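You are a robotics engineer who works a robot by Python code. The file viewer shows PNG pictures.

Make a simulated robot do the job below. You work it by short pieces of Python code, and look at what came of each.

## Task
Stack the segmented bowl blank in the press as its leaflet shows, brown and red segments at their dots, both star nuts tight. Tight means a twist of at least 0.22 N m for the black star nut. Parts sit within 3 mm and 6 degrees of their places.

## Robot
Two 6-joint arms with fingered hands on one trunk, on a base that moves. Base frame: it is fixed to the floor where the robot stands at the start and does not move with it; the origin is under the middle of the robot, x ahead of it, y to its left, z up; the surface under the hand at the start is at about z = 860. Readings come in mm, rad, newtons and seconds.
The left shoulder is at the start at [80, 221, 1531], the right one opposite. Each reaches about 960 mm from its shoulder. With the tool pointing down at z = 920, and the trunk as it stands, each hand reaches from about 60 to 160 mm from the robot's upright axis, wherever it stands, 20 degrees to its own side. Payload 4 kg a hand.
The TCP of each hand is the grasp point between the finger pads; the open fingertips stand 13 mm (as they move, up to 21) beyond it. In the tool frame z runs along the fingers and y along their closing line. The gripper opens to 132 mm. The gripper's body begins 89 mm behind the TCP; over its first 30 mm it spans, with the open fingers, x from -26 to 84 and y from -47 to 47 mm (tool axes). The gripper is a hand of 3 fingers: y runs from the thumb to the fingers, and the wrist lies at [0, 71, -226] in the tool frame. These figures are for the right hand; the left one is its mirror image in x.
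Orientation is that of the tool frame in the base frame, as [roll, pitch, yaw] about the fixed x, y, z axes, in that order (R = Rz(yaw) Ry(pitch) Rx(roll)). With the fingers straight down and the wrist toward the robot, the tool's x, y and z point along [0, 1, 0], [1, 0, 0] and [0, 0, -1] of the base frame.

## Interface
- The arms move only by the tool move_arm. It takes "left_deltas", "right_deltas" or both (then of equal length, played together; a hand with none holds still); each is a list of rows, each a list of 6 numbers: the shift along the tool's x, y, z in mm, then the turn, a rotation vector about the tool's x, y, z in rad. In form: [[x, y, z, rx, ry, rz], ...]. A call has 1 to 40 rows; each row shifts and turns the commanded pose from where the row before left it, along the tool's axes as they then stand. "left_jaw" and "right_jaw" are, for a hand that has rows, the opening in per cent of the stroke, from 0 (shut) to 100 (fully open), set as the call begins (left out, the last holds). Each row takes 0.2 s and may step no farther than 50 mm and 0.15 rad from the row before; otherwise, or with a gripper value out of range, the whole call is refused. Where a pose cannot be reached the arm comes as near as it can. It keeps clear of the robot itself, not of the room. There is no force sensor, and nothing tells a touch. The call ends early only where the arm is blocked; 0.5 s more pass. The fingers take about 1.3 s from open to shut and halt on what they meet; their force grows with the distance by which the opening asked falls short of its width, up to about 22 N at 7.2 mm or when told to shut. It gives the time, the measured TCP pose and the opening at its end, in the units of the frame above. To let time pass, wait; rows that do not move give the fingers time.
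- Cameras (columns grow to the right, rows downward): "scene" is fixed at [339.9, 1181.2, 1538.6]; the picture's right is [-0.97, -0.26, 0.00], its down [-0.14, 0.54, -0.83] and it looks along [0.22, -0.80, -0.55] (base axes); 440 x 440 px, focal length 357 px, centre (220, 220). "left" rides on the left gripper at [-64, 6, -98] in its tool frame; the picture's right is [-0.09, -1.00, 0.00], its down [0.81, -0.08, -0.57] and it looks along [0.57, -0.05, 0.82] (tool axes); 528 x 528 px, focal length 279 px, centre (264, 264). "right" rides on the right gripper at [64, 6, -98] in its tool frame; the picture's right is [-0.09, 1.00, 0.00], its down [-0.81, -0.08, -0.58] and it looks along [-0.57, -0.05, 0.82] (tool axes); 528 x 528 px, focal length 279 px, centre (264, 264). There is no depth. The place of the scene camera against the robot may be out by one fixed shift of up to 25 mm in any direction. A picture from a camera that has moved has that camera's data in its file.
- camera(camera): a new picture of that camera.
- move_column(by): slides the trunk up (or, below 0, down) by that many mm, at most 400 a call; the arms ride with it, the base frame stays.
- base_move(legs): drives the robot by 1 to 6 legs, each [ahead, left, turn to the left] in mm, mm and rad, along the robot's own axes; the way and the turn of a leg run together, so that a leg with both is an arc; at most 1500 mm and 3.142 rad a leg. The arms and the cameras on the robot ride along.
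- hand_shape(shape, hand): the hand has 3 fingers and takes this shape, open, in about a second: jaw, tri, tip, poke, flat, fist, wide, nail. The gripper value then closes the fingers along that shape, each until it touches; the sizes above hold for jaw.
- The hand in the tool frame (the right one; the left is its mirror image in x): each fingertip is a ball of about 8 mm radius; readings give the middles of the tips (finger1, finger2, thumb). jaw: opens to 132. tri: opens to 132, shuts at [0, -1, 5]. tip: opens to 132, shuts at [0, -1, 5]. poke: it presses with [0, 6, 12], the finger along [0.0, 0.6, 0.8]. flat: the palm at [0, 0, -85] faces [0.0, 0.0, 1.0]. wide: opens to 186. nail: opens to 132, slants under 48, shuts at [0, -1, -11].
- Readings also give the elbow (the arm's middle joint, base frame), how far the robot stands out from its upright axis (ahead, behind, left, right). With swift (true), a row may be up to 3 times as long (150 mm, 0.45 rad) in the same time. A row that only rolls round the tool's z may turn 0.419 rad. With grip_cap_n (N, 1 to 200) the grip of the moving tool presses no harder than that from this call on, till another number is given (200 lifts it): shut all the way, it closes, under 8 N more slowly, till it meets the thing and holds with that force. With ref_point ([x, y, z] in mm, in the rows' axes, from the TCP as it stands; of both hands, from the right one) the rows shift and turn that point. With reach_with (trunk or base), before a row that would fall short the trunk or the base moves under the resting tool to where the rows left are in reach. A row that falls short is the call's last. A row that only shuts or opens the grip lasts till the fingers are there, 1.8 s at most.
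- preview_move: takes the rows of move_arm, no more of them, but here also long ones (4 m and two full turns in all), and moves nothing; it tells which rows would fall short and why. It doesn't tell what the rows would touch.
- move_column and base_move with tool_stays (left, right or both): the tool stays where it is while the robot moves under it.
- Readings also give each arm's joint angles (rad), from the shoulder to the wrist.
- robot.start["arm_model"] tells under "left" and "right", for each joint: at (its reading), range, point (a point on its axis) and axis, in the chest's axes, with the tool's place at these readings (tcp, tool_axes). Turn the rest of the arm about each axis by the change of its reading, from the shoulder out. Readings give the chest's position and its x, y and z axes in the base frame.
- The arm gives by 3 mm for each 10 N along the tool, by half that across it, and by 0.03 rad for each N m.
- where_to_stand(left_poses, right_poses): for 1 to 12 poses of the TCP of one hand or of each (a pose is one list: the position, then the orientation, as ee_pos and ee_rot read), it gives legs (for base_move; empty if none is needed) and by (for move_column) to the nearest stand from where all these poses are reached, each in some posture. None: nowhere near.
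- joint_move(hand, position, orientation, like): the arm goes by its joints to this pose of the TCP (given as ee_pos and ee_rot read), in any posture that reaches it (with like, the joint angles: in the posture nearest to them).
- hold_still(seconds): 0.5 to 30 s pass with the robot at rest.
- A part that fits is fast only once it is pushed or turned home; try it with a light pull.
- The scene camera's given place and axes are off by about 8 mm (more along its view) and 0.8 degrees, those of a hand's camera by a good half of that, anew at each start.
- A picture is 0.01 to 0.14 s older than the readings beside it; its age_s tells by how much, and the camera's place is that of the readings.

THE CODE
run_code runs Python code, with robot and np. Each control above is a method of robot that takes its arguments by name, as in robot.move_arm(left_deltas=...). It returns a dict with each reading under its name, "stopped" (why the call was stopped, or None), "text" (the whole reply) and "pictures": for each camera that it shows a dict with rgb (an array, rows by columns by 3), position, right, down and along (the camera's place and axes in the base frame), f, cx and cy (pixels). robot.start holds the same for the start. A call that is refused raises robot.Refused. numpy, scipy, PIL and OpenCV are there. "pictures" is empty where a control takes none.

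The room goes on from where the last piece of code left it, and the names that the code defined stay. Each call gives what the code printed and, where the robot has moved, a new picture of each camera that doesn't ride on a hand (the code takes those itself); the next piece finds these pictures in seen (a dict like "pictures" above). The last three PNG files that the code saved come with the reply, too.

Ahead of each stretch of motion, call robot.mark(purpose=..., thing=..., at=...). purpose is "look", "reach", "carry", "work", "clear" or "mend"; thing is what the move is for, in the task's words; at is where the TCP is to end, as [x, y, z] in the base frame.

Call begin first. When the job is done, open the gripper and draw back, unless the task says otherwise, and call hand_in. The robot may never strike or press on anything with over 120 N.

Request:
begin()

```text
The code runs in /workdir/runs/start0.
t: 0.0
left_ee_pos: [655.0, 190.4, 985.4]
left_ee_rot: [-3.138, -0.003, 1.572]
left_gripper_width: 131.8
left_shape: jaw
left_fingertips: [[-12.1, 73.8, 5.0], [11.8, 73.4, 4.9], [1.0, -75.0, 3.8]]
left_joint angles: [-0.045, 0.916, 0.0, 0.407, 0.031, -2.021, 0.049]
left_elbow: [399.9, 207.1, 1331.0]
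right_ee_pos: [442.2, -594.6, 942.0]
right_ee_rot: [-3.139, -0.002, 1.57]
right_gripper_width: 132.1
right_shape: jaw
right_fingertips: [[12.4, 73.4, 5.0], [-11.5, 74.0, 4.8], [0.0, -75.3, 3.7]]
right_joint angles: [0.714, 0.555, 0.0, 0.944, -0.483, -2.014, -0.808]
right_elbow: [253.0, -371.9, 1234.4]
trunk travel left (down, up): [-784.0, 56.0]
robot x, y, heading: [-0.7, -5.2, -0.001]
stands out: [783.0, 290.0, 294.0, 650.0]
chest position: [5.7, -1.2, 1530.9]
chest axes: [[1.0, 0.0, -0.0033], [0.0, 1.0, 0.0011], [0.0033, -0.0011, 1.0]]
at 0 s; pictures: scene
```

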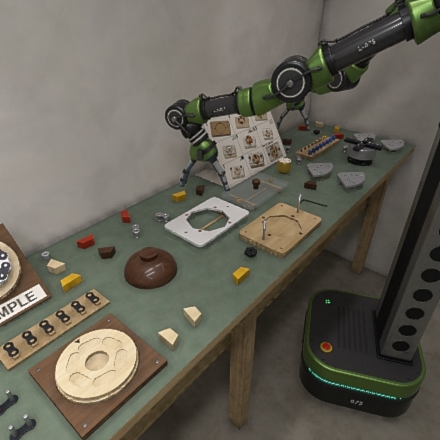

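```python
from PIL import Image
import json
print(robot.start.keys())
print(robot.start['text'])
print(robot.start['arm_model'])
def save(p,name,scale=2):
    im=Image.fromarray(p['rgb'])
    im=im.resize((im.width*scale,im.height*scale),Image.LANCZOS)
    im.save(name)
pics={}
for c in ['scene','left','right']:
    r=robot.camera(camera=c)
    p=r['pictures'][c]
    pics[c]=p
    print(c,{k:v for k,v in p.items() if k!='rgb'})
    save(p,c+'.png',3 if c=='scene' else 2)
```

```text
dict_keys(['stopped', 'text', 't', 'left_ee_pos', 'left_ee_rot', 'left_gripper_width', 'left_shape', 'left_fingertips', 'left_joint angles', 'left_elbow', 'right_ee_pos', 'right_ee_rot', 'right_gripper_width', 'right_shape', 'right_fingertips', 'right_joint angles', 'right_elbow', 'trunk travel left (down, up)', 'robot x, y, heading', 'stands out', 'chest position', 'chest axes', 'pictures', 'arm_model'])
t: 0.0
left_ee_pos: [655.0, 190.4, 985.4]
left_ee_rot: [-3.138, -0.003, 1.572]
left_gripper_width: 131.8
left_shape: jaw
left_fingertips: [[-12.1, 73.8, 5.0], [11.8, 73.4, 4.9], [1.0, -75.0, 3.8]]
left_joint angles: [-0.045, 0.916, 0.0, 0.407, 0.031, -2.021, 0.049]
left_elbow: [399.9, 207.1, 1331.0]
right_ee_pos: [442.2, -594.6, 942.0]
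right_ee_rot: [-3.139, -0.002, 1.57]
right_gripper_width: 132.1
right_shape: jaw
right_fingertips: [[12.4, 73.4, 5.0], [-11.5, 74.0, 4.8], [0.0, -75.3, 3.7]]
right_joint angles: [0.714, 0.555, 0.0, 0.944, -0.483, -2.014, -0.808]
right_elbow: [253.0, -371.9, 1234.4]
trunk travel left (down, up): [-784.0, 56.0]
robot x, y, heading: [-0.7, -5.2, -0.001]
stands out: [783.0, 290.0, 294.0, 650.0]
chest position: [5.7, -1.2, 1530.9]
chest axes: [[1.0, 0.0, -0.0033], [0.0, 1.0, 0.0011], [0.0033, -0.0011, 1.0]]
{'left': {'at': [-0.0452, 0.91682, 0.0, 0.40684, 0.03229, -2.02074, 0.04869], 'range': [[-1.8675, 1.8675], [-1.15192, 2.16421], [0.0, 0.0], [0.03491, 2.56563], [-2.86234, 2.86234], [-2.00713, 2.00713], [-3.00197, 3.00197]], 'point': [[74.6, 222.6, 103.8], [74.9, 222.5, 0.2], [164.3, 218.4, -68.0], [395.9, 207.8, -196.7], [492.9, 203.3, -260.0], [718.4, 193.1, -316.1], [673.6, 193.0, -369.9]], 'axis': [[-0.0033, 0.0011, 1.0], [-0.0452, -0.999, 0.0009], [0.0, 0.0, 0.0], [-0.0452, -0.999, 0.0009], [-0.9695, 0.0441, 0.2412], [-0.0375, -0.9988, 0.0322], [0.6399, 0.0008, 0.7685]], 'slides': [False, False, False, False, False, False, False], 'tcp': [648.5, 192.8, -542.0], 'tool_axes': [[0.0001, 1.0, -0.0011], [1.0, 0.0, 0.0038], [0.0038, -0.0011, -1.0]]}, 'right': {'at': [0.71384, 0.55519, 0.0, 0.94405, -0.48311, -2.01359, -0.80774], 'range': [[-1.8675, 1.8675], [-1.15192, 2.16421], [0.0, 0.0], [0.03491, 2.56563], [-2.86234, 2.86234], [-2.00713, 2.00713], [-3.00197, 3.00197]], 'point': [[74.6, -219.1, 104.2], [74.9, -219.2, 0.6], [120.0, -258.1, -94.8], [249.7, -370.0, -297.3], [330.3, -439.8, -342.6], [505.7, -591.6, -358.5], [461.0, -591.7, -412.4]], 'axis': [[0.0033, -0.0011, -1.0], [-0.6547, -0.7559, -0.0014], [0.0, 0.0, 0.0], [-0.6547, -0.7559, -0.0014], [0.7542, -0.6531, -0.0683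], [-0.5562, -0.6906, 0.4622], [-0.6385, -0.0008, -0.7696]], 'slides': [False, False, False, False, False, False, False], 'tcp': [436.2, -591.9, -584.5], 'tool_axes': [[0.0001, 1.0, -0.0011], [1.0, 0.0, 0.0056], [0.0056, -0.0011, -1.0]]}}
scene {'position': array([ 339.9, 1181.2, 1538.6]), 'right': array([-0.9654, -0.2609,  0.    ]), 'down': array([-0.1448,  0.5355, -0.832 ]), 'along': array([ 0.2171, -0.8032, -0.5548]), 'f': 356.6, 'cx': 220.0, 'cy': 220.0, 'age_s': 0.063}
left {'position': array([ 661.6,  127.1, 1082.8]), 'right': array([-0.9957, -0.0925,  0.0028]), 'down': array([-0.0738,  0.813 ,  0.5776]), 'along': array([-0.0557,  0.5749, -0.8164]), 'f': 279.2, 'cx': 264.0, 'cy': 264.0, 'age_s': 0.022}
right {'position': array([ 449. , -530.1, 1040.5]), 'right': array([ 0.9956, -0.0938, -0.0015]), 'down': array([-0.0761, -0.8155,  0.5738]), 'along': array([-0.055 , -0.5712, -0.8189]), 'f': 279.2, 'cx': 264.0, 'cy': 264.0, 'age_s': 0.018}
at 0 s; pictures: scene.png, left.png, right.png
```

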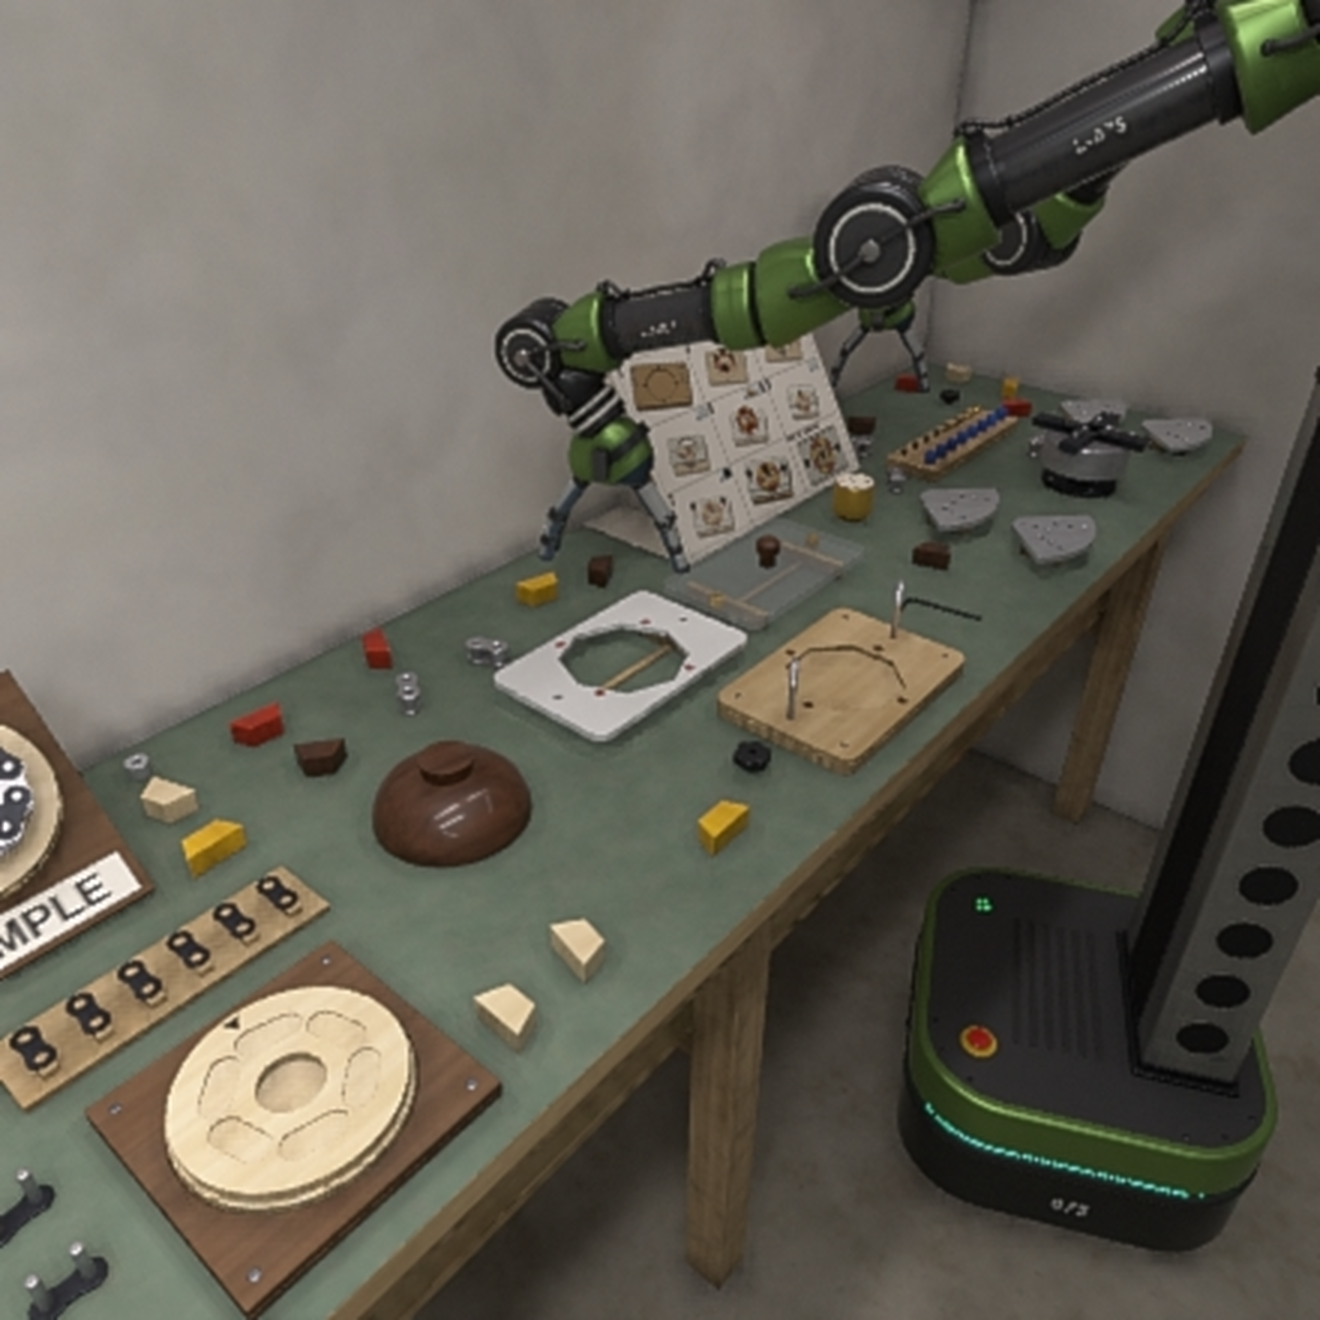

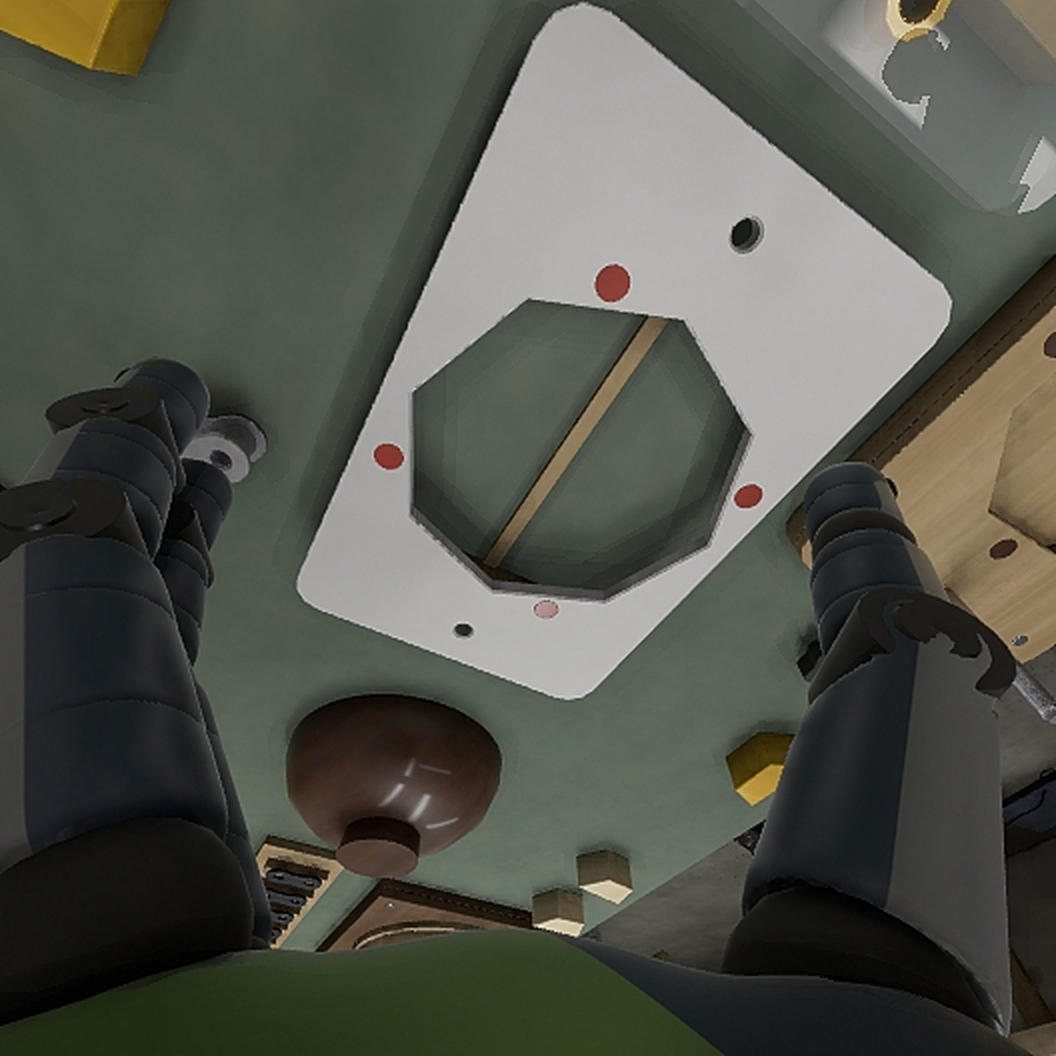

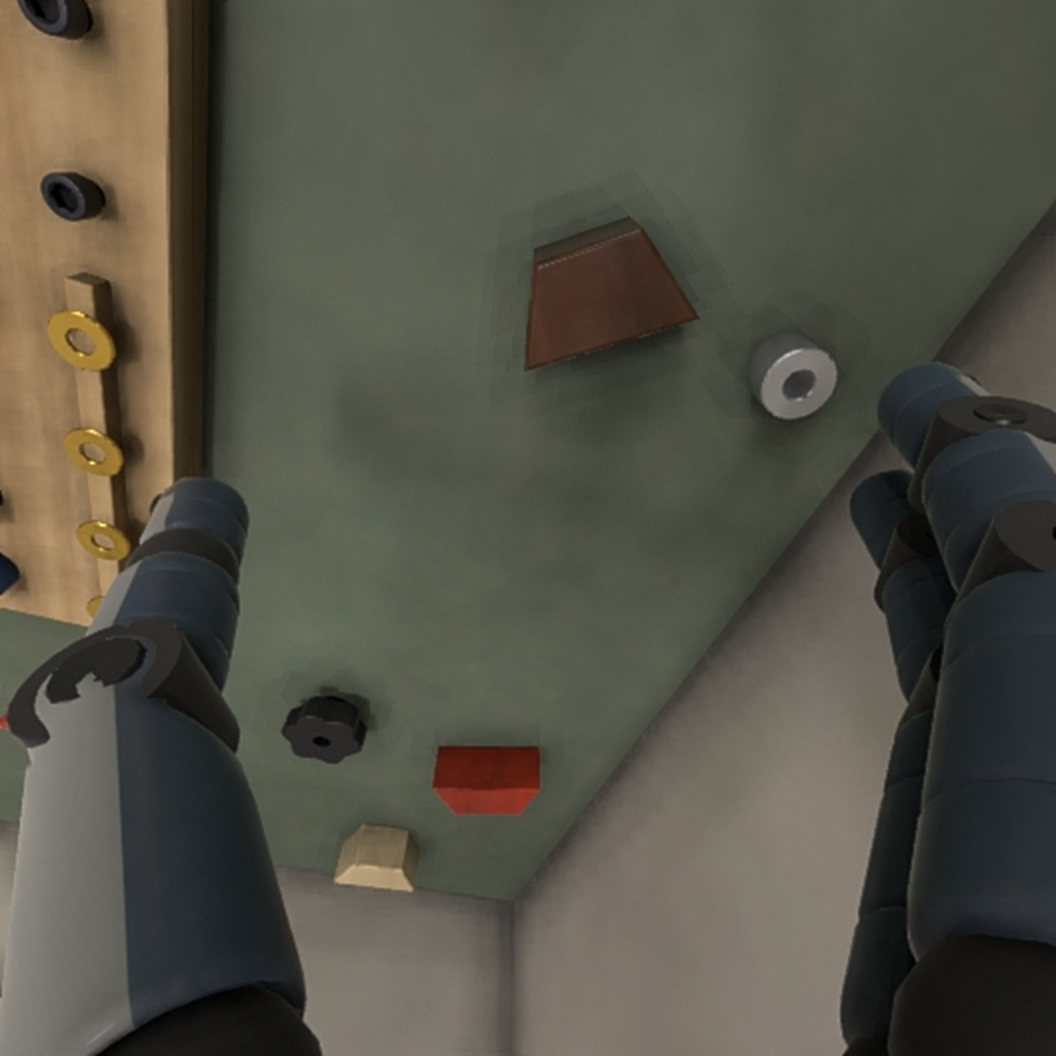

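```python
import cv2
from PIL import ImageDraw
from scipy.spatial.transform import Rotation as Rot
def ray(p,u,v):
    d=np.array(p['along'])+np.array(p['right'])*(u-p['cx'])/p['f']+np.array(p['down'])*(v-p['cy'])/p['f']
    return np.array(p['position']),d/np.linalg.norm(d)
def bp(p,u,v,z):
    o,d=ray(p,u,v); return o+d*(z-o[2])/d[2]
def proj(p,X):
    X=np.asarray(X,float)-np.array(p['position'])
    zz=X@np.array(p['along'])
    return np.stack([p['cx']+p['f']*(X@np.array(p['right']))/zz,p['cy']+p['f']*(X@np.array(p['down']))/zz],-1),zz
def ortho(p,x0,x1,y0,y1,z,s=1.0,grid=50,name=None):
    # image up = +x, image left = +y
    H=int((x1-x0)*s);W=int((y1-y0)*s)
    xs=x1-(np.arange(H)+0.5)/s; ys=y1-(np.arange(W)+0.5)/s
    X,Y=np.meshgrid(xs,ys,indexing='ij')
    uv,zz=proj(p,np.stack([X,Y,np.full_like(X,z)],-1))
    uv[zz<=0]=-10
    im=cv2.remap(p['rgb'],(uv[...,0]-0.5).astype(np.float32),(uv[...,1]-0.5).astype(np.float32),cv2.INTER_CUBIC)
    im=Image.fromarray(im); d=ImageDraw.Draw(im)
    if grid:
        for x in range(int(np.ceil(x0/grid)*grid),int(x1),grid):
            d.line([(0,(x1-x)*s),(8,(x1-x)*s)],fill=(255,255,0)); d.text((10,(x1-x)*s-5),str(x),fill=(255,255,0))
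            for y in range(int(np.ceil(y0/grid)*grid),int(y1),grid):
                d.ellipse([(y1-y)*s-1,(x1-x)*s-1,(y1-y)*s+1,(x1-x)*s+1],fill=(0,255,255))
        for y in range(int(np.ceil(y0/grid)*grid),int(y1),grid):
            d.line([((y1-y)*s,0),((y1-y)*s,8)],fill=(255,255,0)); d.text(((y1-y)*s-10,10),str(y),fill=(255,255,0))
    if name: im.save(name)
    return im
def crop(p,u0,v0,u1,v1,s,name):
    im=Image.fromarray(p['rgb']).crop((u0,v0,u1,v1)); im=im.resize((im.width*s,im.height*s),Image.BICUBIC); im.save(name)
pics0=dict(pics)
ortho(pics['scene'],-100,1100,-1000,1000,865,0.8,100,'o.png')
crop(pics['scene'],190,100,310,200,10,'c.png')
crop(pics['scene'],150,160,340,290,7,'c2.png')
```

```text
at 0 s; pictures: o.png, c.png, c2.png
```

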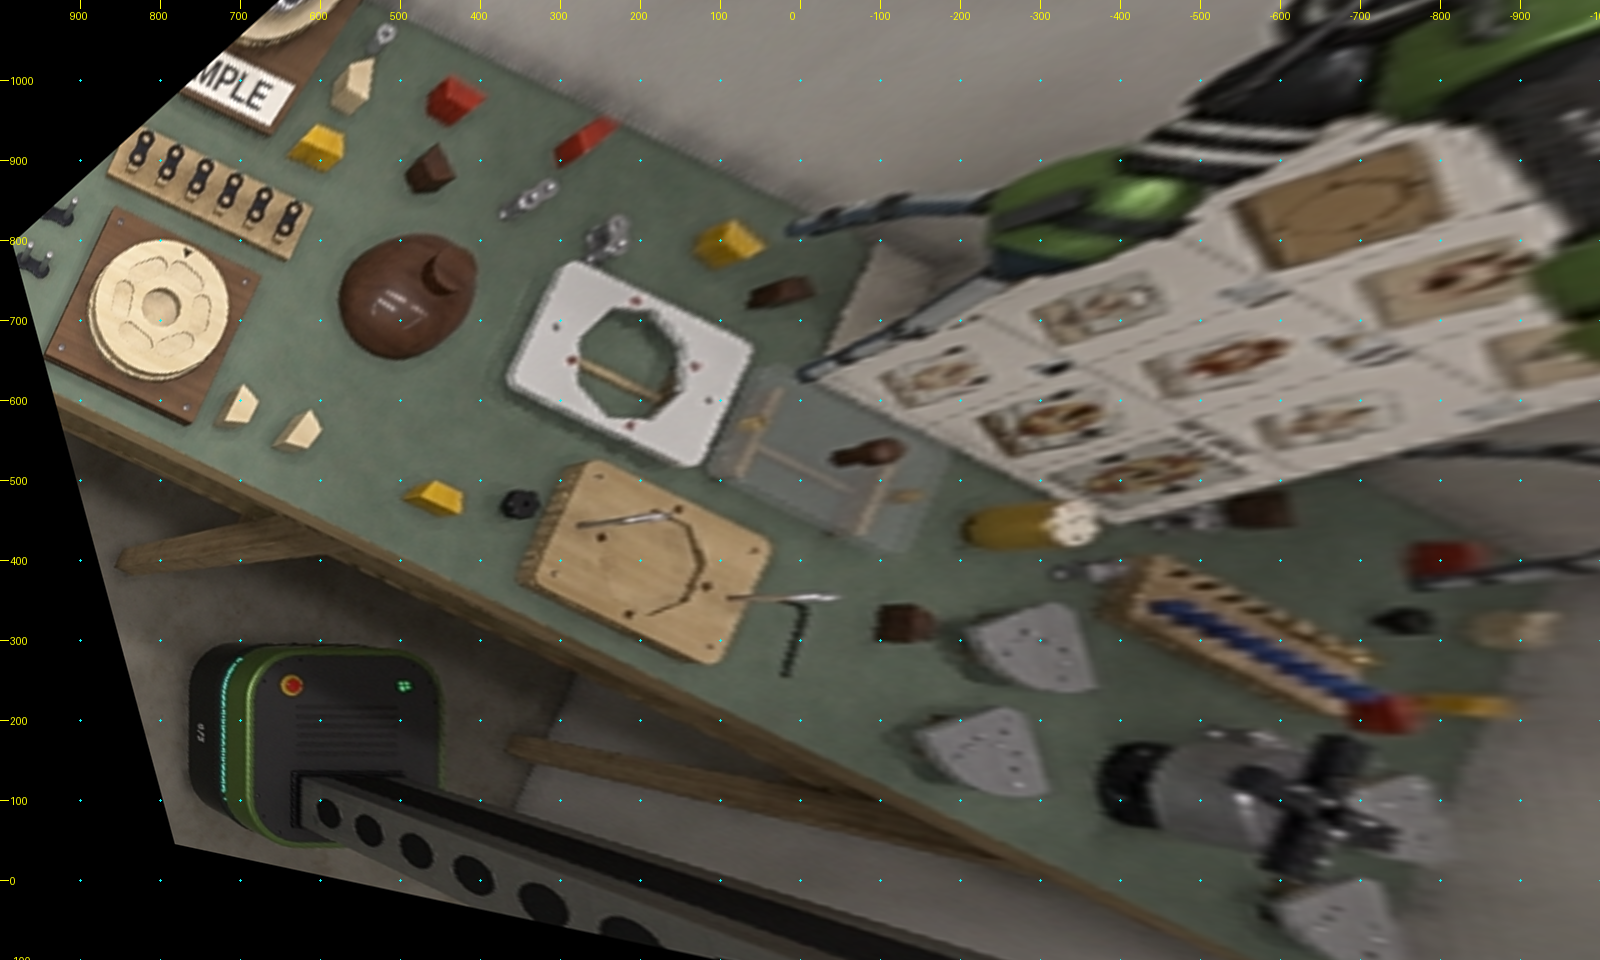

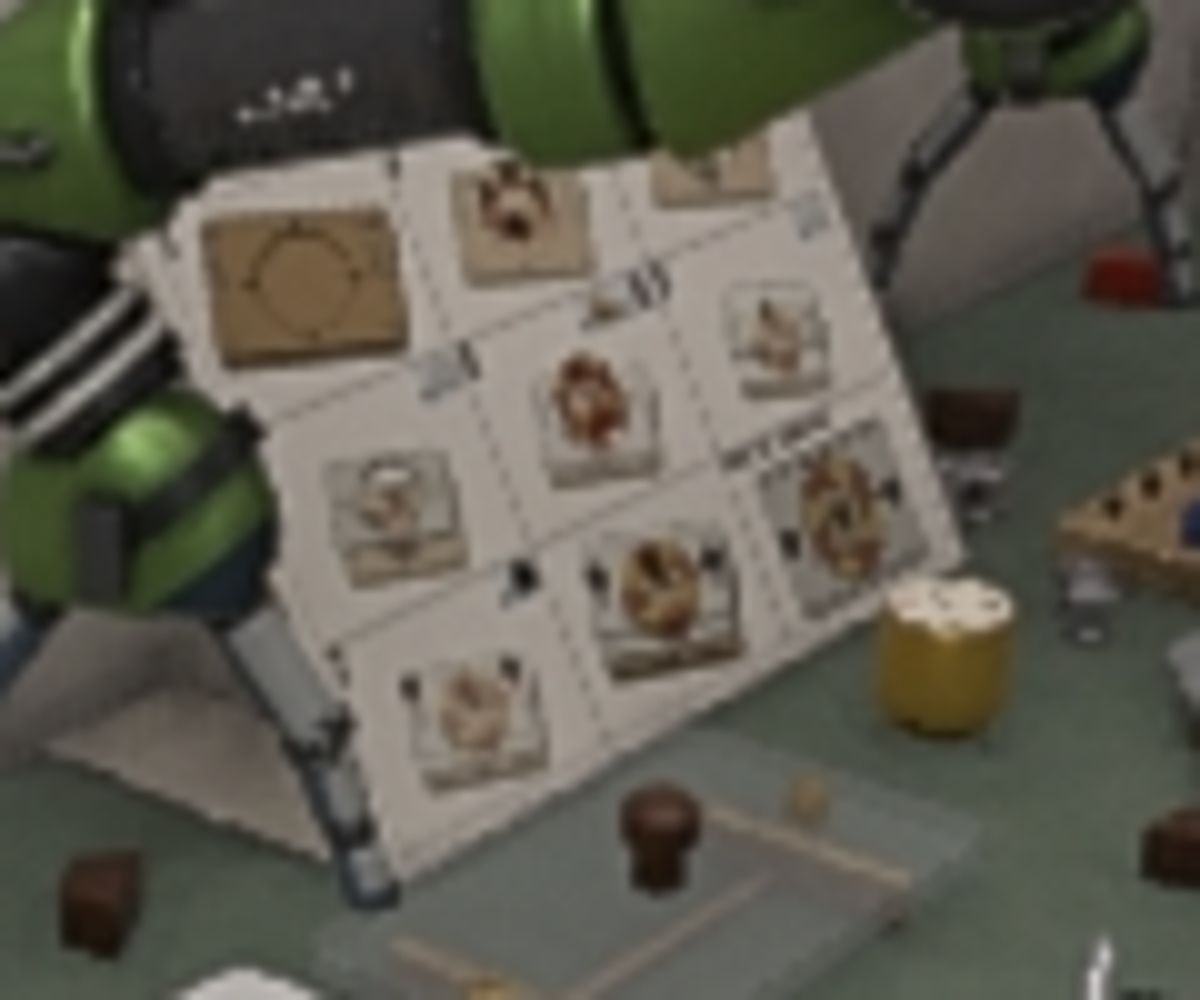

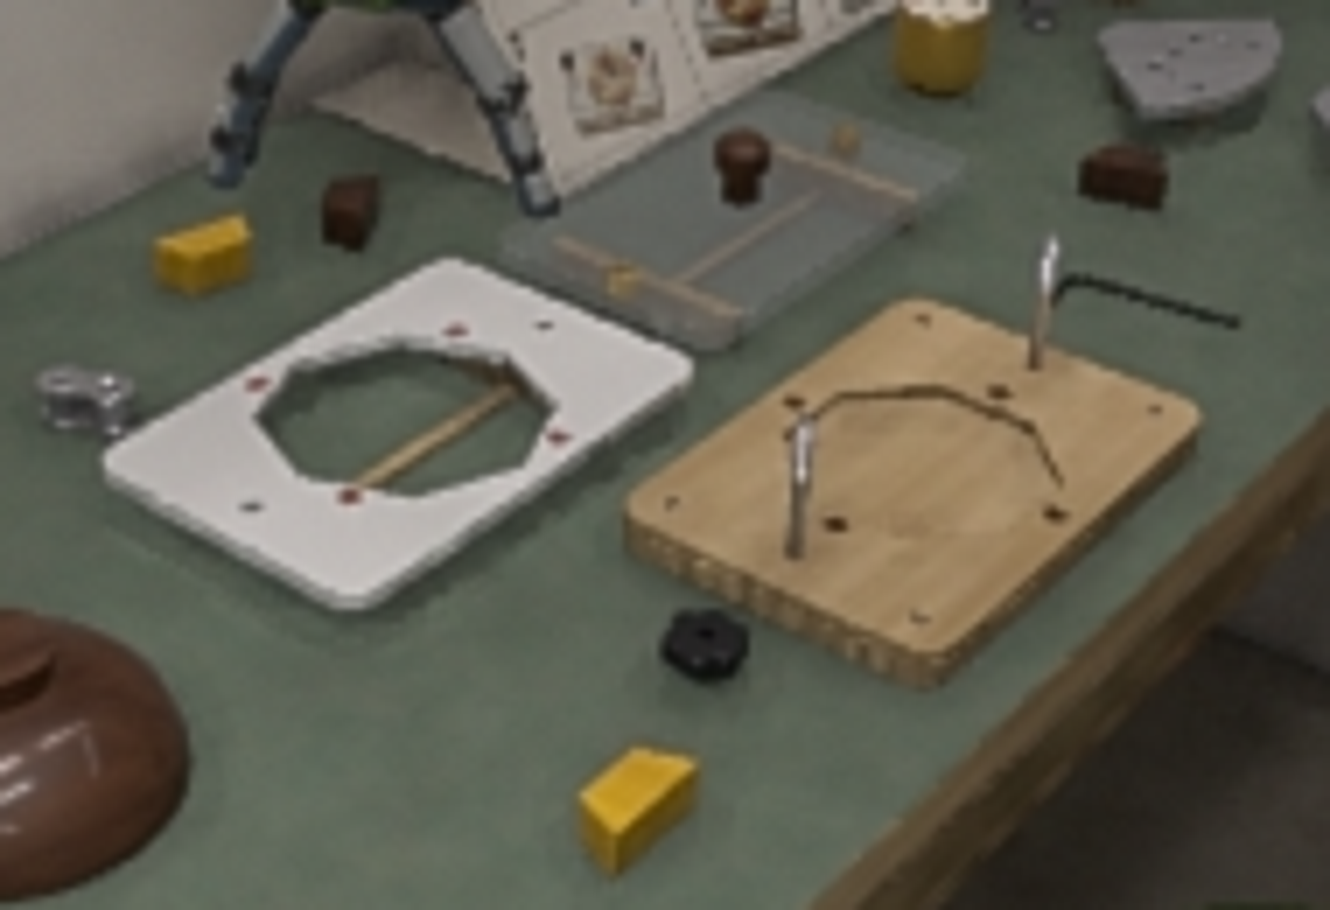

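```python
AM=robot.start['arm_model']
def RR(rpy): return Rot.from_euler('xyz',rpy).as_matrix()
def rpy(R): return Rot.from_matrix(R).as_euler('xyz')
def rv(ax,a): 
    ax=np.asarray(ax,float); ax=ax/np.linalg.norm(ax)
    K=np.array([[0,-ax[2],ax[1]],[ax[2],0,-ax[0]],[-ax[1],ax[0],0]])
    return np.eye(3)+np.sin(a)*K+(1-np.cos(a))*K@K
ST=dict(robot.start)
print(np.array(ST['chest axes']))
def chest_of(st): return np.array(st['chest position'],float),np.array(st['chest axes'],float).T
def fk(h,q,chest=None,full=False):
    m=AM[h]; R=np.eye(3); t=np.zeros(3); pts=[];axs=[]
    for i in range(7):
        p=np.array(m['point'][i]); a=np.array(m['axis'][i])
        pts.append(R@p+t); axs.append(R@a)
        if i==2: continue
        Ri=rv(a,q[i]-m['at'][i]); t=t+R@(p-Ri@p); R=R@Ri
    P=R@np.array(m['tcp'])+t; Rt=R@Rot.from_matrix(np.array(m['tool_axes']).T).as_matrix()
    cp,cR=chest if chest is not None else chest_of(ST)
    if full: return cR@P+cp,cR@Rt,[cR@p+cp for p in pts],[cR@a for a in axs]
    return cR@P+cp,cR@Rt
for h in ['left','right']:
    P,R=fk(h,ST[h+'_joint angles']); print(P,rpy(R),ST[h+'_ee_pos'],ST[h+'_ee_rot'])
JI=[0,1,3,4,5,6]
def ik(h,P,R,q0,chest=None,it=60):
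    q=np.array(q0,float)
    for k in range(it):
        p,r,pts,axs=fk(h,q,chest,True)
        e=np.r_[(P-p)/300,Rot.from_matrix(R@r.T).as_rotvec()]
        if np.linalg.norm(e)<1e-4: break
        J=np.array([np.r_[np.cross(axs[i],p-pts[i])/300,axs[i]] for i in JI]).T
        dq=np.linalg.solve(J.T@J+1e-4*np.eye(6),J.T@e)
        m=np.abs(dq).max()
        if m>0.3: dq*=0.3/m
        q[JI]+=dq
    return q,np.linalg.norm(e)
def margin(h,q):
    rg=np.array(AM[h]['range']); return np.minimum(q-rg[:,0],rg[:,1]-q)[JI]
sc=pics0['scene']
for n,uv in dict(bl=(229,188.5),br=(286.5,156),backl=(195,175)).items(): print(n,bp(sc,*uv,860))
for n,uv in dict(leg1=(240,427),leg2=(357,272),corner=(310,290)).items(): print(n,bp(sc,*uv,0))
for uv in [(110,440),(200,353),(300,257),(414,147)]: print('edge',bp(sc,*uv,860))
for uv in [(30,255),(100,218),(180,178)]: print('back',bp(sc,*uv,860))
bl=bp(sc,229,188.5,860);br=bp(sc,286.5,156,860)
e=(br-bl)/np.linalg.norm(br-bl)
for uv,b in [((202,125),bl),((271,111),br)]:
    o,d=ray(sc,*uv); t=((b-o)@e)/(d@e); print('top',o+t*d)
```

```text
[[ 1.      0.     -0.0033]
 [ 0.      1.      0.0011]
 [ 0.0033 -0.0011  1.    ]]
[651.98080168 192.66334781 986.55761822] [-3.14123022e+00 -1.48808144e-03  1.57085923e+00] [655.0, 190.4, 985.4] [-3.138, -0.003, 1.572]
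[ 439.76874683 -592.32451407  944.21220589] [ 3.13968563e+00 -6.34011935e-04  1.57058667e+00] [442.2, -594.6, 942.0] [-3.139, -0.002, 1.57]
bl [629.67358148 -27.22009064 860.        ]
br [ 445.43000972 -405.28676375  860.        ]
backl [ 797.09925375 -104.89480295  860.        ]
leg1 [456.88044962 429.53762501   0.        ]
leg2 [ -58.11987014 -696.97359181    0.        ]
corner [ 222.11363666 -455.54723171    0.        ]
edge [610.27668652 931.92477985 860.        ]
edge [510.30458248 719.30502778 860.        ]
edge [324.54939387 327.9114712  860.        ]
edge [-151.57877844 -680.4291571   860.        ]
back [1104.65244013  529.07303772  860.        ]
back [1009.42945491  295.03117676  860.        ]
back [848.60921646 -62.19336835 860.        ]
top [ 754.08435267  -87.84930363 1085.30367174]
top [ 540.36256207 -451.55032985 1050.03002908]
at 0 s; pictures: none, as the robot has not moved
```

```python
from scipy.spatial.transform import Slerp
def nrm(v): v=np.asarray(v,float); return v/np.linalg.norm(v)
CAM={}
for h in ['left','right']:
    p=pics0[h]; R=RR(ST[h+'_ee_rot']); P=np.array(ST[h+'_ee_pos'])
    CAM[h]=(R.T@(p['position']-P), R.T@np.array([p['right'],p['down'],p['along']]).T)
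    print(CAM[h])
CMD={h:(np.array(ST[h+'_ee_pos']),RR(ST[h+'_ee_rot'])) for h in ['left','right']}
def Rdown(a):
    # tool z down, tool y at azimuth a (deg)
    a=np.radians(a); y=np.array([np.cos(a),np.sin(a),0]); z=np.array([0,0,-1.]); return np.array([np.cross(y,z),y,z]).T
CMD={h:(np.array(ST[h+'_ee_pos']),Rdown(0)) for h in ['left','right']}
def campose(h,P,R):
    c,Rc=CAM[h]; M=R@Rc
    return dict(position=P+R@c,right=M[:,0],down=M[:,1],along=M[:,2],f=279.2,cx=264,cy=264)
Lc=np.array([605,-250,985.]); n=nrm([-0.78,0.38,0.5]); up=nrm(np.array([0,0,1.])-n*n[2]); rt=np.cross(up,n)
print(rt,up)
# left camera: picture right = -tool y -> leaflet down
al=-n; ri=-up; dn=np.cross(al,ri)
Rl=np.array([ri,dn,al]).T@CAM['left'][1].T
Cp=Lc+n*300; Pl=Cp-Rl@CAM['left'][0]
print(Pl,rpy(Rl),np.degrees(Rot.from_matrix(Rl@CMD['left'][1].T).magnitude()))
q,e=ik('left',Pl,Rl,ST['left_joint angles']); print(q,e,margin('left',q))
print(fk('left',q,None,True)[2])
# option A
al=-n; dn=up; ri=np.cross(dn,al)
Ra=np.array([ri,dn,al]).T@CAM['left'][1].T
Pa=Lc+n*270-Ra@CAM['left'][0]
q,e=ik('left',Pa,Ra,ST['left_joint angles']); print(Pa,q,e,margin('left',q))
for nm,uv,z in [('brown r',(931/3,548/3),880),('brown l',(600/3,563/3),880)]: print(nm,bp(sc,*uv,z))
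crop(sc,290,165,335,205,20,'c.png')
```

```text
(array([-63.01541394,   6.17315616, -97.61229302]), array([[-9.12926250e-02,  8.14817381e-01,  5.72514844e-01],
       [-9.95815235e-01, -7.48872300e-02, -5.20683933e-02],
       [ 5.03723438e-04, -5.74892807e-01,  8.18313568e-01]]))
(array([ 64.70226543,   6.49357099, -98.38795853]), array([[-0.09300996, -0.81441111, -0.57288027],
       [ 0.99567444, -0.07694221, -0.05242478],
       [-0.00126746, -0.57523242,  0.81789454]]))
[-4.37969423e-01 -8.98989869e-01  2.77555756e-17] [ 0.44886696 -0.21867878  0.86642833]
[ 459.80957714 -184.05853856 1076.34919682] [2.00203938 0.20829064 0.53082948] 82.01322813611385
[-0.64038123  0.06150742  0.          1.831448    0.34539866 -1.54666819
 -0.29996842] 2.45819946410233e-08 [1.22711877 1.21342742 0.734182   2.51694134 0.46046181 2.70200158]
[array([  80.64254,  221.28582, 1634.69868]), array([  80.61568815,  221.32085978, 1531.09758   ]), array([  86.11957452,  217.23451489, 1418.78741948]), array([ 129.48623335,  184.92923288, 1159.18934747]), array([ 222.39526617,  115.63028001, 1157.82797676]), array([ 399.33271281,  -16.15653502, 1231.49935696]), array([ 403.15832478,  -48.6069465 , 1169.58107039])]
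[ 483.52338131 -190.32558487 1058.02174525] [-0.99252868  0.3847216   0.          1.47773098 -0.85995263 -1.77043708
 -1.18401449] 2.9100535445213935e-07 [0.87497132 1.5366416  1.08789902 2.00238737 0.23669292 1.81795551]
brown r [ 322.58770419 -121.86446786  880.        ]
brown l [730.60430173  31.06951082 880.        ]
at 0 s; pictures: c.png
```

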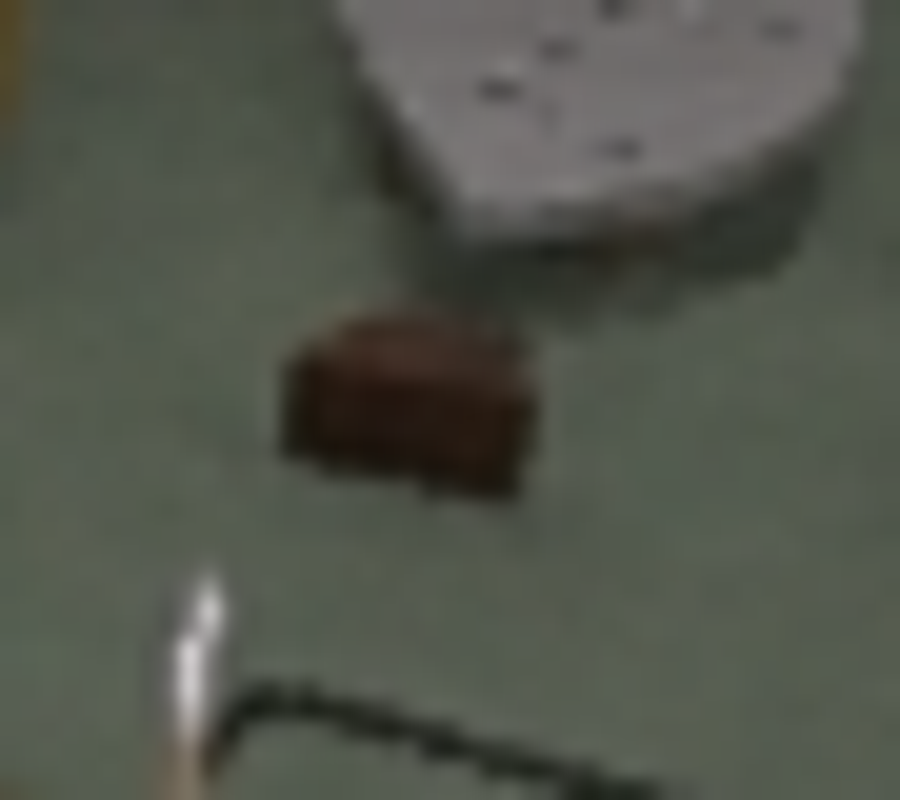

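```python
import pickle
LOG=[]
def upd(r):
    global ST
    ST=r; return r
def meas(h): return np.array(ST[h+'_ee_pos']),RR(ST[h+'_ee_rot'])
def dense(start,wps,rad=40):
    pts=[start]+list(wps)
    Ps=[np.array(p[0],float) for p in pts]; Rs=[Rot.from_matrix(p[1]) for p in pts]
    n=len(pts); sl=Slerp(np.arange(n),Rot.concatenate(Rs))
    ts=np.linspace(0,n-1,200*(n-1)+1)
    P=np.array([np.interp(ts,np.arange(n),[p[k] for p in Ps]) for k in range(3)]).T
    for i in range(1,n-1):
        r=pts[i][2] if len(pts[i])>2 else rad
        la=np.linalg.norm(Ps[i]-Ps[i-1]); lb=np.linalg.norm(Ps[i+1]-Ps[i])
        if r<=0 or la<1 or lb<1: continue
        fa=min(0.5,r/la); fb=min(0.5,r/lb)
        A=Ps[i]+(Ps[i-1]-Ps[i])*fa; B=Ps[i]+(Ps[i+1]-Ps[i])*fb
        m=(ts>=i-fa)&(ts<=i+fb)
        u=np.where(ts[m]<i,0.5*(ts[m]-(i-fa))/fa,0.5+0.5*(ts[m]-i)/fb)[:,None]
        P[m]=(1-u)**2*A+2*u*(1-u)*Ps[i]+u**2*B
    return ts,P,sl
def plan(h,wps,v=46,w=0.14,rad=40,n=None,start=None,ease=True):
    st=start or CMD[h]
    ts,P,sl=dense(st,wps,rad); R=sl(ts)
    dp=np.linalg.norm(np.diff(P,axis=0),axis=1); da=(R[1:]*R[:-1].inv()).magnitude()
    vs=np.array([ (wp[3] if len(wp)>3 else v) for wp in wps])[np.minimum(ts[:-1].astype(int),len(wps)-1)]
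    c=np.r_[0,np.cumsum(np.maximum(dp/vs,da/w)+1e-9)]
    T=c[-1]
    N=n or max(1,int(np.ceil(T+(1.0 if (ease and T>1.2) else 0))))
    wt=np.ones(N)
    if ease and N>=3: wt[0]=wt[-1]=0.5
    s=np.cumsum(wt)/wt.sum()*T
    tt=np.clip(np.interp(s,c,ts),0,ts[-1]); tt[-1]=ts[-1]
    Pn=np.array([np.interp(tt,ts,P[:,k]) for k in range(3)]).T
    return [(p,r) for p,r in zip(Pn,sl(tt).as_matrix())]
def torows(h,poses,start=None):
    P,R=start or CMD[h]; rows=[]
    for p,r in poses:
        rows.append([float(x) for x in np.r_[R.T@(p-P),Rot.from_matrix(R.T@r).as_rotvec()]]); P,R=p,r
    return rows
def check(h,poses,q0=None,chest=None,verbose=True):
    q=np.array(q0 if q0 is not None else ST[h+'_joint angles']); ch=chest or chest_of(ST); mm=np.full(6,9.); dq=0; em=0
    for p,r in poses:
        q1,e=ik(h,p,r,q,ch); dq=max(dq,np.abs(q1-q).max()); q=q1; mm=np.minimum(mm,margin(h,q)); em=max(em,e)
    if verbose: print(h,'n',len(poses),'min margin',mm.round(2),'max dq',round(dq,2),'err',round(em,4),'end q',q.round(2))
    return q,mm,dq,em
def report(h):
    P,R=meas(h); c=CMD[h]
    print(h,'t',ST['t'],'pos',P,'err',(P-c[0]).round(1),'rot err deg',np.degrees(Rot.from_matrix(R@c[1].T).as_rotvec()).round(2),'w',ST[h+'_gripper_width'],'stopped',ST['stopped'])
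def run(left=None,right=None,lj=None,rj=None,**kw):
    ps={'left':left,'right':right}; ps={k:list(v) for k,v in ps.items() if v is not None}
    N=max(len(v) for v in ps.values())
    for k in ps: ps[k]+= [ps[k][-1]]*(N-len(ps[k]))
    for i0 in range(0,N,40):
        a=dict(kw)
        for k in ps: a[k+'_deltas']=torows(k,ps[k][i0:i0+40])
        if lj is not None: a['left_jaw']=float(lj)
        if rj is not None: a['right_jaw']=float(rj)
        r=upd(robot.move_arm(**a))
        for k in ps: CMD[k]=ps[k][i0:i0+40][-1]
        if r['stopped']: print('STOPPED',r['text']); break
    for k in ps: report(k)
    return r
def shot(c,name=None,scale=2):
    r=robot.camera(camera=c); p=dict(r['pictures'][c]); p['cam']=c
    p['st']={k:v for k,v in (r if 'left_ee_pos' in r else ST).items() if k not in('pictures','text')}
    LOG.append(p); p['id']=len(LOG)-1
    if name: save(p,name,scale)
    print('picture',p['id'],c)
    return p
for c in ['scene','left','right']:
    p=pics0[c]; p['cam']=c; p['st']={k:v for k,v in robot.start.items() if k not in('pictures','text')}; LOG.append(p); p['id']=len(LOG)-1
Rm=Slerp([0,1],Rot.from_matrix([CMD['left'][1],Rl]))(0.12).as_matrix()
Pm=np.array([470,90,1030.])
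pl=plan('left',[(Pm,Rm)]); q,*_=check('left',pl)
check('left',plan('left',[(Pl,Rl)],start=(Pm,Rm)),q)
cp=campose('left',Pm,Rm); print(proj(cp,[[400,190,885],[445,275,965],[355,90,965]]))
print(robot.preview_move(left_deltas=torows('left',pl+plan('left',[(Pl,Rl)],start=(Pm,Rm))))['text'])
```

```text
left n 6 min margin [ 1.61  1.37  0.66  2.6  -0.49  2.7 ] max dq 0.35 err 0.0001 end q [-0.26  0.22  0.    1.72  0.26 -2.49  0.3 ]
left n 10 min margin [ 1.23  1.21  0.65  2.52 -0.45  2.7 ] max dq 0.13 err 0.0 end q [-0.64  0.06  0.    1.83  0.35 -1.55 -0.3 ]
(array([[347.87284975, 278.63931558],
       [298.3567047 , 398.19146535],
       [474.04354356, 211.84276491]]), array([284.57715834, 261.68967689, 161.79269832]))
left hand would fall short: row 1, 2, 3, 4, 5, 6, 7, 8, 9 (row 1: joint 5 at its end (1 is at the shoulder); short by 21.0 mm and 0.017 rad; another posture of the arm reaches the last pose; with reach_with the robot looks for a place from which the rows are in reach)
left fingertips at the last pose, as now bent (base frame): [[477.0, -212.0, 1144.0], [497.0, -201.0, 1139.0], [430.0, -166.0, 1010.0]]
at 0 s; pictures: scene
```

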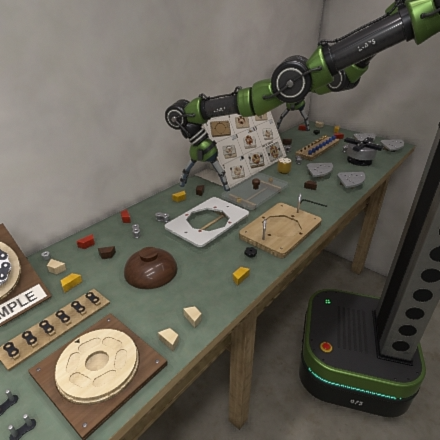

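```python
for f,Pm in [(0.3,[490,70,1040]),(0.35,[490,70,1040]),(0.4,[490,70,1040]),(0.45,[480,70,1040])]:
    Rm=Slerp([0,1],Rot.from_matrix([CMD['left'][1],Rl]))(f).as_matrix(); Pm=np.array(Pm,float)
    pl=plan('left',[(Pm,Rm)]); q,*_=check('left',pl)
    check('left',plan('left',[(Pl,Rl)],start=(Pm,Rm)),q)
    cp=campose('left',Pm,Rm); print(proj(cp,[[400,190,885],[445,275,965],[355,90,965]])[0].round())
# feasibility map
def seedq(h,P,R,chest):
    best=None
    for s5 in (-1,1):
      for s7 in (-1.5,1.5):
        sh=chest[0]+chest[1]@np.array(AM[h]['point'][1]); d=chest[1].T@(P-sh); az=np.arctan2(d[1],d[0])
        q0=[az if h=='left' else -az,0.4,0,1.2,s5*0.7,-1.3,s7]
        q,e=ik(h,P,R,q0,chest,40)
        if e<1e-3:
            q=(q+np.pi)%(2*np.pi)-np.pi
            m=margin(h,q).min()
            if q[5]<0 and (best is None or m>best[1]): best=(q,m)
    return best
ch=chest_of(ST)
for h in ['left','right']:
    out=[]
    for a in range(-180,180,15):
        b=seedq(h,np.array([400,190,905.]),Rdown(a),ch); out.append(f"{a}:{b[1]:.2f}" if b else f"{a}:--")
    print(h,' '.join(out))
```

```text
left n 6 min margin [ 1.61  1.34  0.69  2.62 -0.37  2.92] max dq 0.37 err 0.0001 end q [-0.25  0.19  0.    1.8   0.24 -2.37  0.08]
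left n 9 min margin [ 1.23  1.21  0.65  2.52 -0.33  2.7 ] max dq 0.12 err 0.0 end q [-0.64  0.06  0.    1.83  0.35 -1.55 -0.3 ]
[[413. 316.]
 [366. 448.]
 [549. 238.]]
left n 6 min margin [ 1.63  1.31  0.7   2.63 -0.34  2.96] max dq 0.38 err 0.0001 end q [-0.24  0.16  0.    1.83  0.23 -2.33  0.01]
left n 8 min margin [ 1.23  1.2   0.64  2.52 -0.28  2.7 ] max dq 0.13 err 0.0 end q [-0.64  0.06  0.    1.83  0.35 -1.55 -0.3 ]
[[429. 323.]
 [381. 463.]
 [569. 236.]]
left n 6 min margin [ 1.64  1.28  0.71  2.63 -0.32  2.95] max dq 0.39 err 0.0001 end q [-0.22  0.13  0.    1.86  0.23 -2.29 -0.06]
left n 8 min margin [ 1.23  1.2   0.64  2.52 -0.24  2.7 ] max dq 0.12 err 0.0 end q [-0.64  0.06  0.    1.83  0.35 -1.55 -0.3 ]
[[446. 331.]
 [398. 479.]
 [591. 233.]]
left n 6 min margin [ 1.65  1.23  0.65  2.62 -0.3   2.88] max dq 0.4 err 0.0001 end q [-0.21  0.08  0.    1.92  0.24 -2.25 -0.12]
left n 7 min margin [ 1.23  1.18  0.61  2.52 -0.2   2.7 ] max dq 0.13 err 0.0 end q [-0.64  0.06  0.    1.83  0.35 -1.55 -0.3 ]
[[450. 338.]
 [401. 493.]
 [583. 232.]]
left -180:0.02 -165:0.43 -150:0.67 -135:0.70 -120:0.54 -105:0.37 -90:0.21 -75:0.06 -60:-0.07 -45:-0.17 -30:-0.25 -15:-0.29 0:-0.29 15:-0.26 30:-0.19 45:-0.10 60:0.03 75:0.17 90:0.33 105:0.50 120:0.68 135:0.68 150:0.52 165:0.13
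right -180:0.81 -165:0.74 -150:0.42 -135:0.05 -120:0.07 -105:0.44 -90:0.76 -75:0.80 -60:0.65 -45:0.50 -30:0.36 -15:0.25 0:0.16 15:0.11 30:0.08 45:0.07 60:0.08 75:0.08 90:0.11 105:0.17 120:0.26 135:0.37 150:0.51 165:0.65
at 0 s; pictures: none, as the robot has not moved
```

```python
R0=CMD['left'][1]
best=None
for pitch in [20,30,40]:
  for f in [0.1,0.2,0.3]:
    Rm=Rot.from_euler('z',-8,degrees=True).as_matrix()@Rot.from_euler('y',-pitch,degrees=True).as_matrix()@R0
    Pm=CMD['left'][0]*(1-f)+f*Pl+np.array([10,10,0])
    pl=plan('left',[(Pm,Rm),(Pl,Rl)]); q,mm,dq,em=check('left',pl,verbose=False); print(pitch,f,len(pl),mm.round(2),round(dq,2))
    if mm.min()>-0.005 and (best is None or len(pl)<len(best)): best=pl
pv=robot.preview_move(left_deltas=torows('left',best)); print(pv['text'])
if 'would fall short' not in pv['text']:
    robot.mark(purpose='look',thing='leaflet',at=[float(x) for x in Pl])
    run(left=best)
    p=shot('left'); Image.fromarray(p['rgb']).rotate(-90).resize((1584,1584),Image.LANCZOS).save('l.png')
```

```text
20 0.1 13 [ 1.23  1.21  0.61  2.52 -0.1   2.7 ] 0.31
20 0.2 12 [ 1.23  1.21  0.66  2.52 -0.14  2.7 ] 0.34
20 0.3 12 [ 1.23  1.21  0.69  2.52 -0.17  2.7 ] 0.37
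30 0.1 14 [ 1.23  1.21  0.61  2.52 -0.09  2.7 ] 0.31
30 0.2 13 [ 1.23  1.21  0.64  2.52 -0.12  2.7 ] 0.33
30 0.3 13 [ 1.23  1.21  0.66  2.52 -0.14  2.7 ] 0.35
40 0.1 15 [ 1.23  1.2   0.61  2.52 -0.08  2.7 ] 0.31
40 0.2 14 [ 1.23  1.2   0.64  2.52 -0.11  2.7 ] 0.33
40 0.3 14 [ 1.23  1.2   0.64  2.52 -0.13  2.7 ] 0.33
Traceback (most recent call last):
  File "code7", line 10, in <module>
    pv=robot.preview_move(left_deltas=torows('left',best)); print(pv['text'])
                                      ~~~~~~^^^^^^^^^^^^^
  File "code5", line 40, in torows
    for p,r in poses:
               ^^^^^
TypeError: 'NoneType' object is not iterable
at 0 s; pictures: none, as the robot has not moved
```

```python
def resample(Ps,Rs,v=46,w=0.14,n=None,ease=True):
    Ps=np.array(Ps); R=Rot.from_matrix(np.array(Rs)); ts=np.arange(len(Ps))
    dp=np.linalg.norm(np.diff(Ps,axis=0),axis=1); da=(R[1:]*R[:-1].inv()).magnitude()
    c=np.r_[0,np.cumsum(np.maximum(dp/v,da/w)+1e-9)]; T=c[-1]
    N=n or max(1,int(np.ceil(T+(1.0 if (ease and T>1.2) else 0))))
    wt=np.ones(N)
    if ease and N>=3: wt[0]=wt[-1]=0.5
    tt=np.clip(np.interp(np.cumsum(wt)/wt.sum()*T,c,ts),0,ts[-1]); tt[-1]=ts[-1]
    Pn=np.array([np.interp(tt,ts,Ps[:,k]) for k in range(3)]).T
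    return list(zip(Pn,Slerp(ts,R)(tt).as_matrix()))
def jdense(h,a,b,qa=None,qb=None,chest=None,N=60):
    ch=chest or chest_of(ST)
    qa,_=ik(h,a[0],a[1],ST[h+'_joint angles'] if qa is None else qa,ch)
    qb,_=ik(h,b[0],b[1],qa if qb is None else qb,ch)
    out=[fk(h,qa+(qb-qa)*t,ch) for t in np.linspace(0,1,N)]
    out[0]=a; out[-1]=b
    return [o[0] for o in out],[o[1] for o in out]
Ps,Rs=jdense('left',CMD['left'],(Pl,Rl))
pl=resample(Ps,Rs)
for p,r in pl:
    tips=np.array([p+r@np.array(t) for t in [(12,74,5),(-12,74,5),(0,-75,4)]])
    print(p.round(),((tips-Lc)@n).round(), ((tips-Lc)@rt).round(),tips[:,2].round())
check('left',pl)
print(robot.preview_move(left_deltas=torows('left',pl))['text'])
```

```text
[661. 170. 978.] [ 57.  49. 167.] [-443. -421. -371.] [976. 977. 970.]
[669. 126. 965.] [ 29.  23. 136.] [-402. -380. -340.] [970. 972. 951.]
[670.  81. 958.] [  9.   5. 110.] [-357. -334. -305.] [970. 972. 935.]
[664.  36. 955.] [-2. -3. 91.] [-309. -286. -267.] [974. 978. 925.]
[652.  -8. 958.] [-3. -2. 79.] [-259. -236. -227.] [984. 988. 921.]
[633. -49. 966.] [ 5.  8. 76.] [-210. -186. -187.] [ 999. 1004.  922.]
[608. -85. 979.] [22. 28. 81.] [-162. -139. -147.] [1018. 1024.  929.]
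[ 579. -116.  995.] [47. 55. 93.] [-117.  -95. -109.] [1041. 1046.  940.]
[ 547. -142. 1016.] [ 79.  89. 111.] [-77. -55. -73.] [1066. 1072.  956.]
[ 513. -163. 1038.] [115. 127. 134.] [-42. -21. -41.] [1094. 1099.  975.]
[ 478. -178. 1063.] [155. 168. 161.] [-11.   9. -12.] [1123. 1128.  996.]
[ 460. -184. 1076.] [177. 190. 177.] [ 3. 23.  1.] [1138. 1143. 1008.]
left n 12 min margin [1.23 1.21 0.3  2.52 0.08 2.7 ] max dq 0.15 err 0.0001 end q [-0.64  0.06  0.    1.83  0.35 -1.55 -0.3 ]
every row is in reach
left fingertips at the last pose, as now bent (base frame): [[477.0, -213.0, 1144.0], [497.0, -201.0, 1139.0], [430.0, -166.0, 1010.0]]
at 0 s; pictures: scene
```

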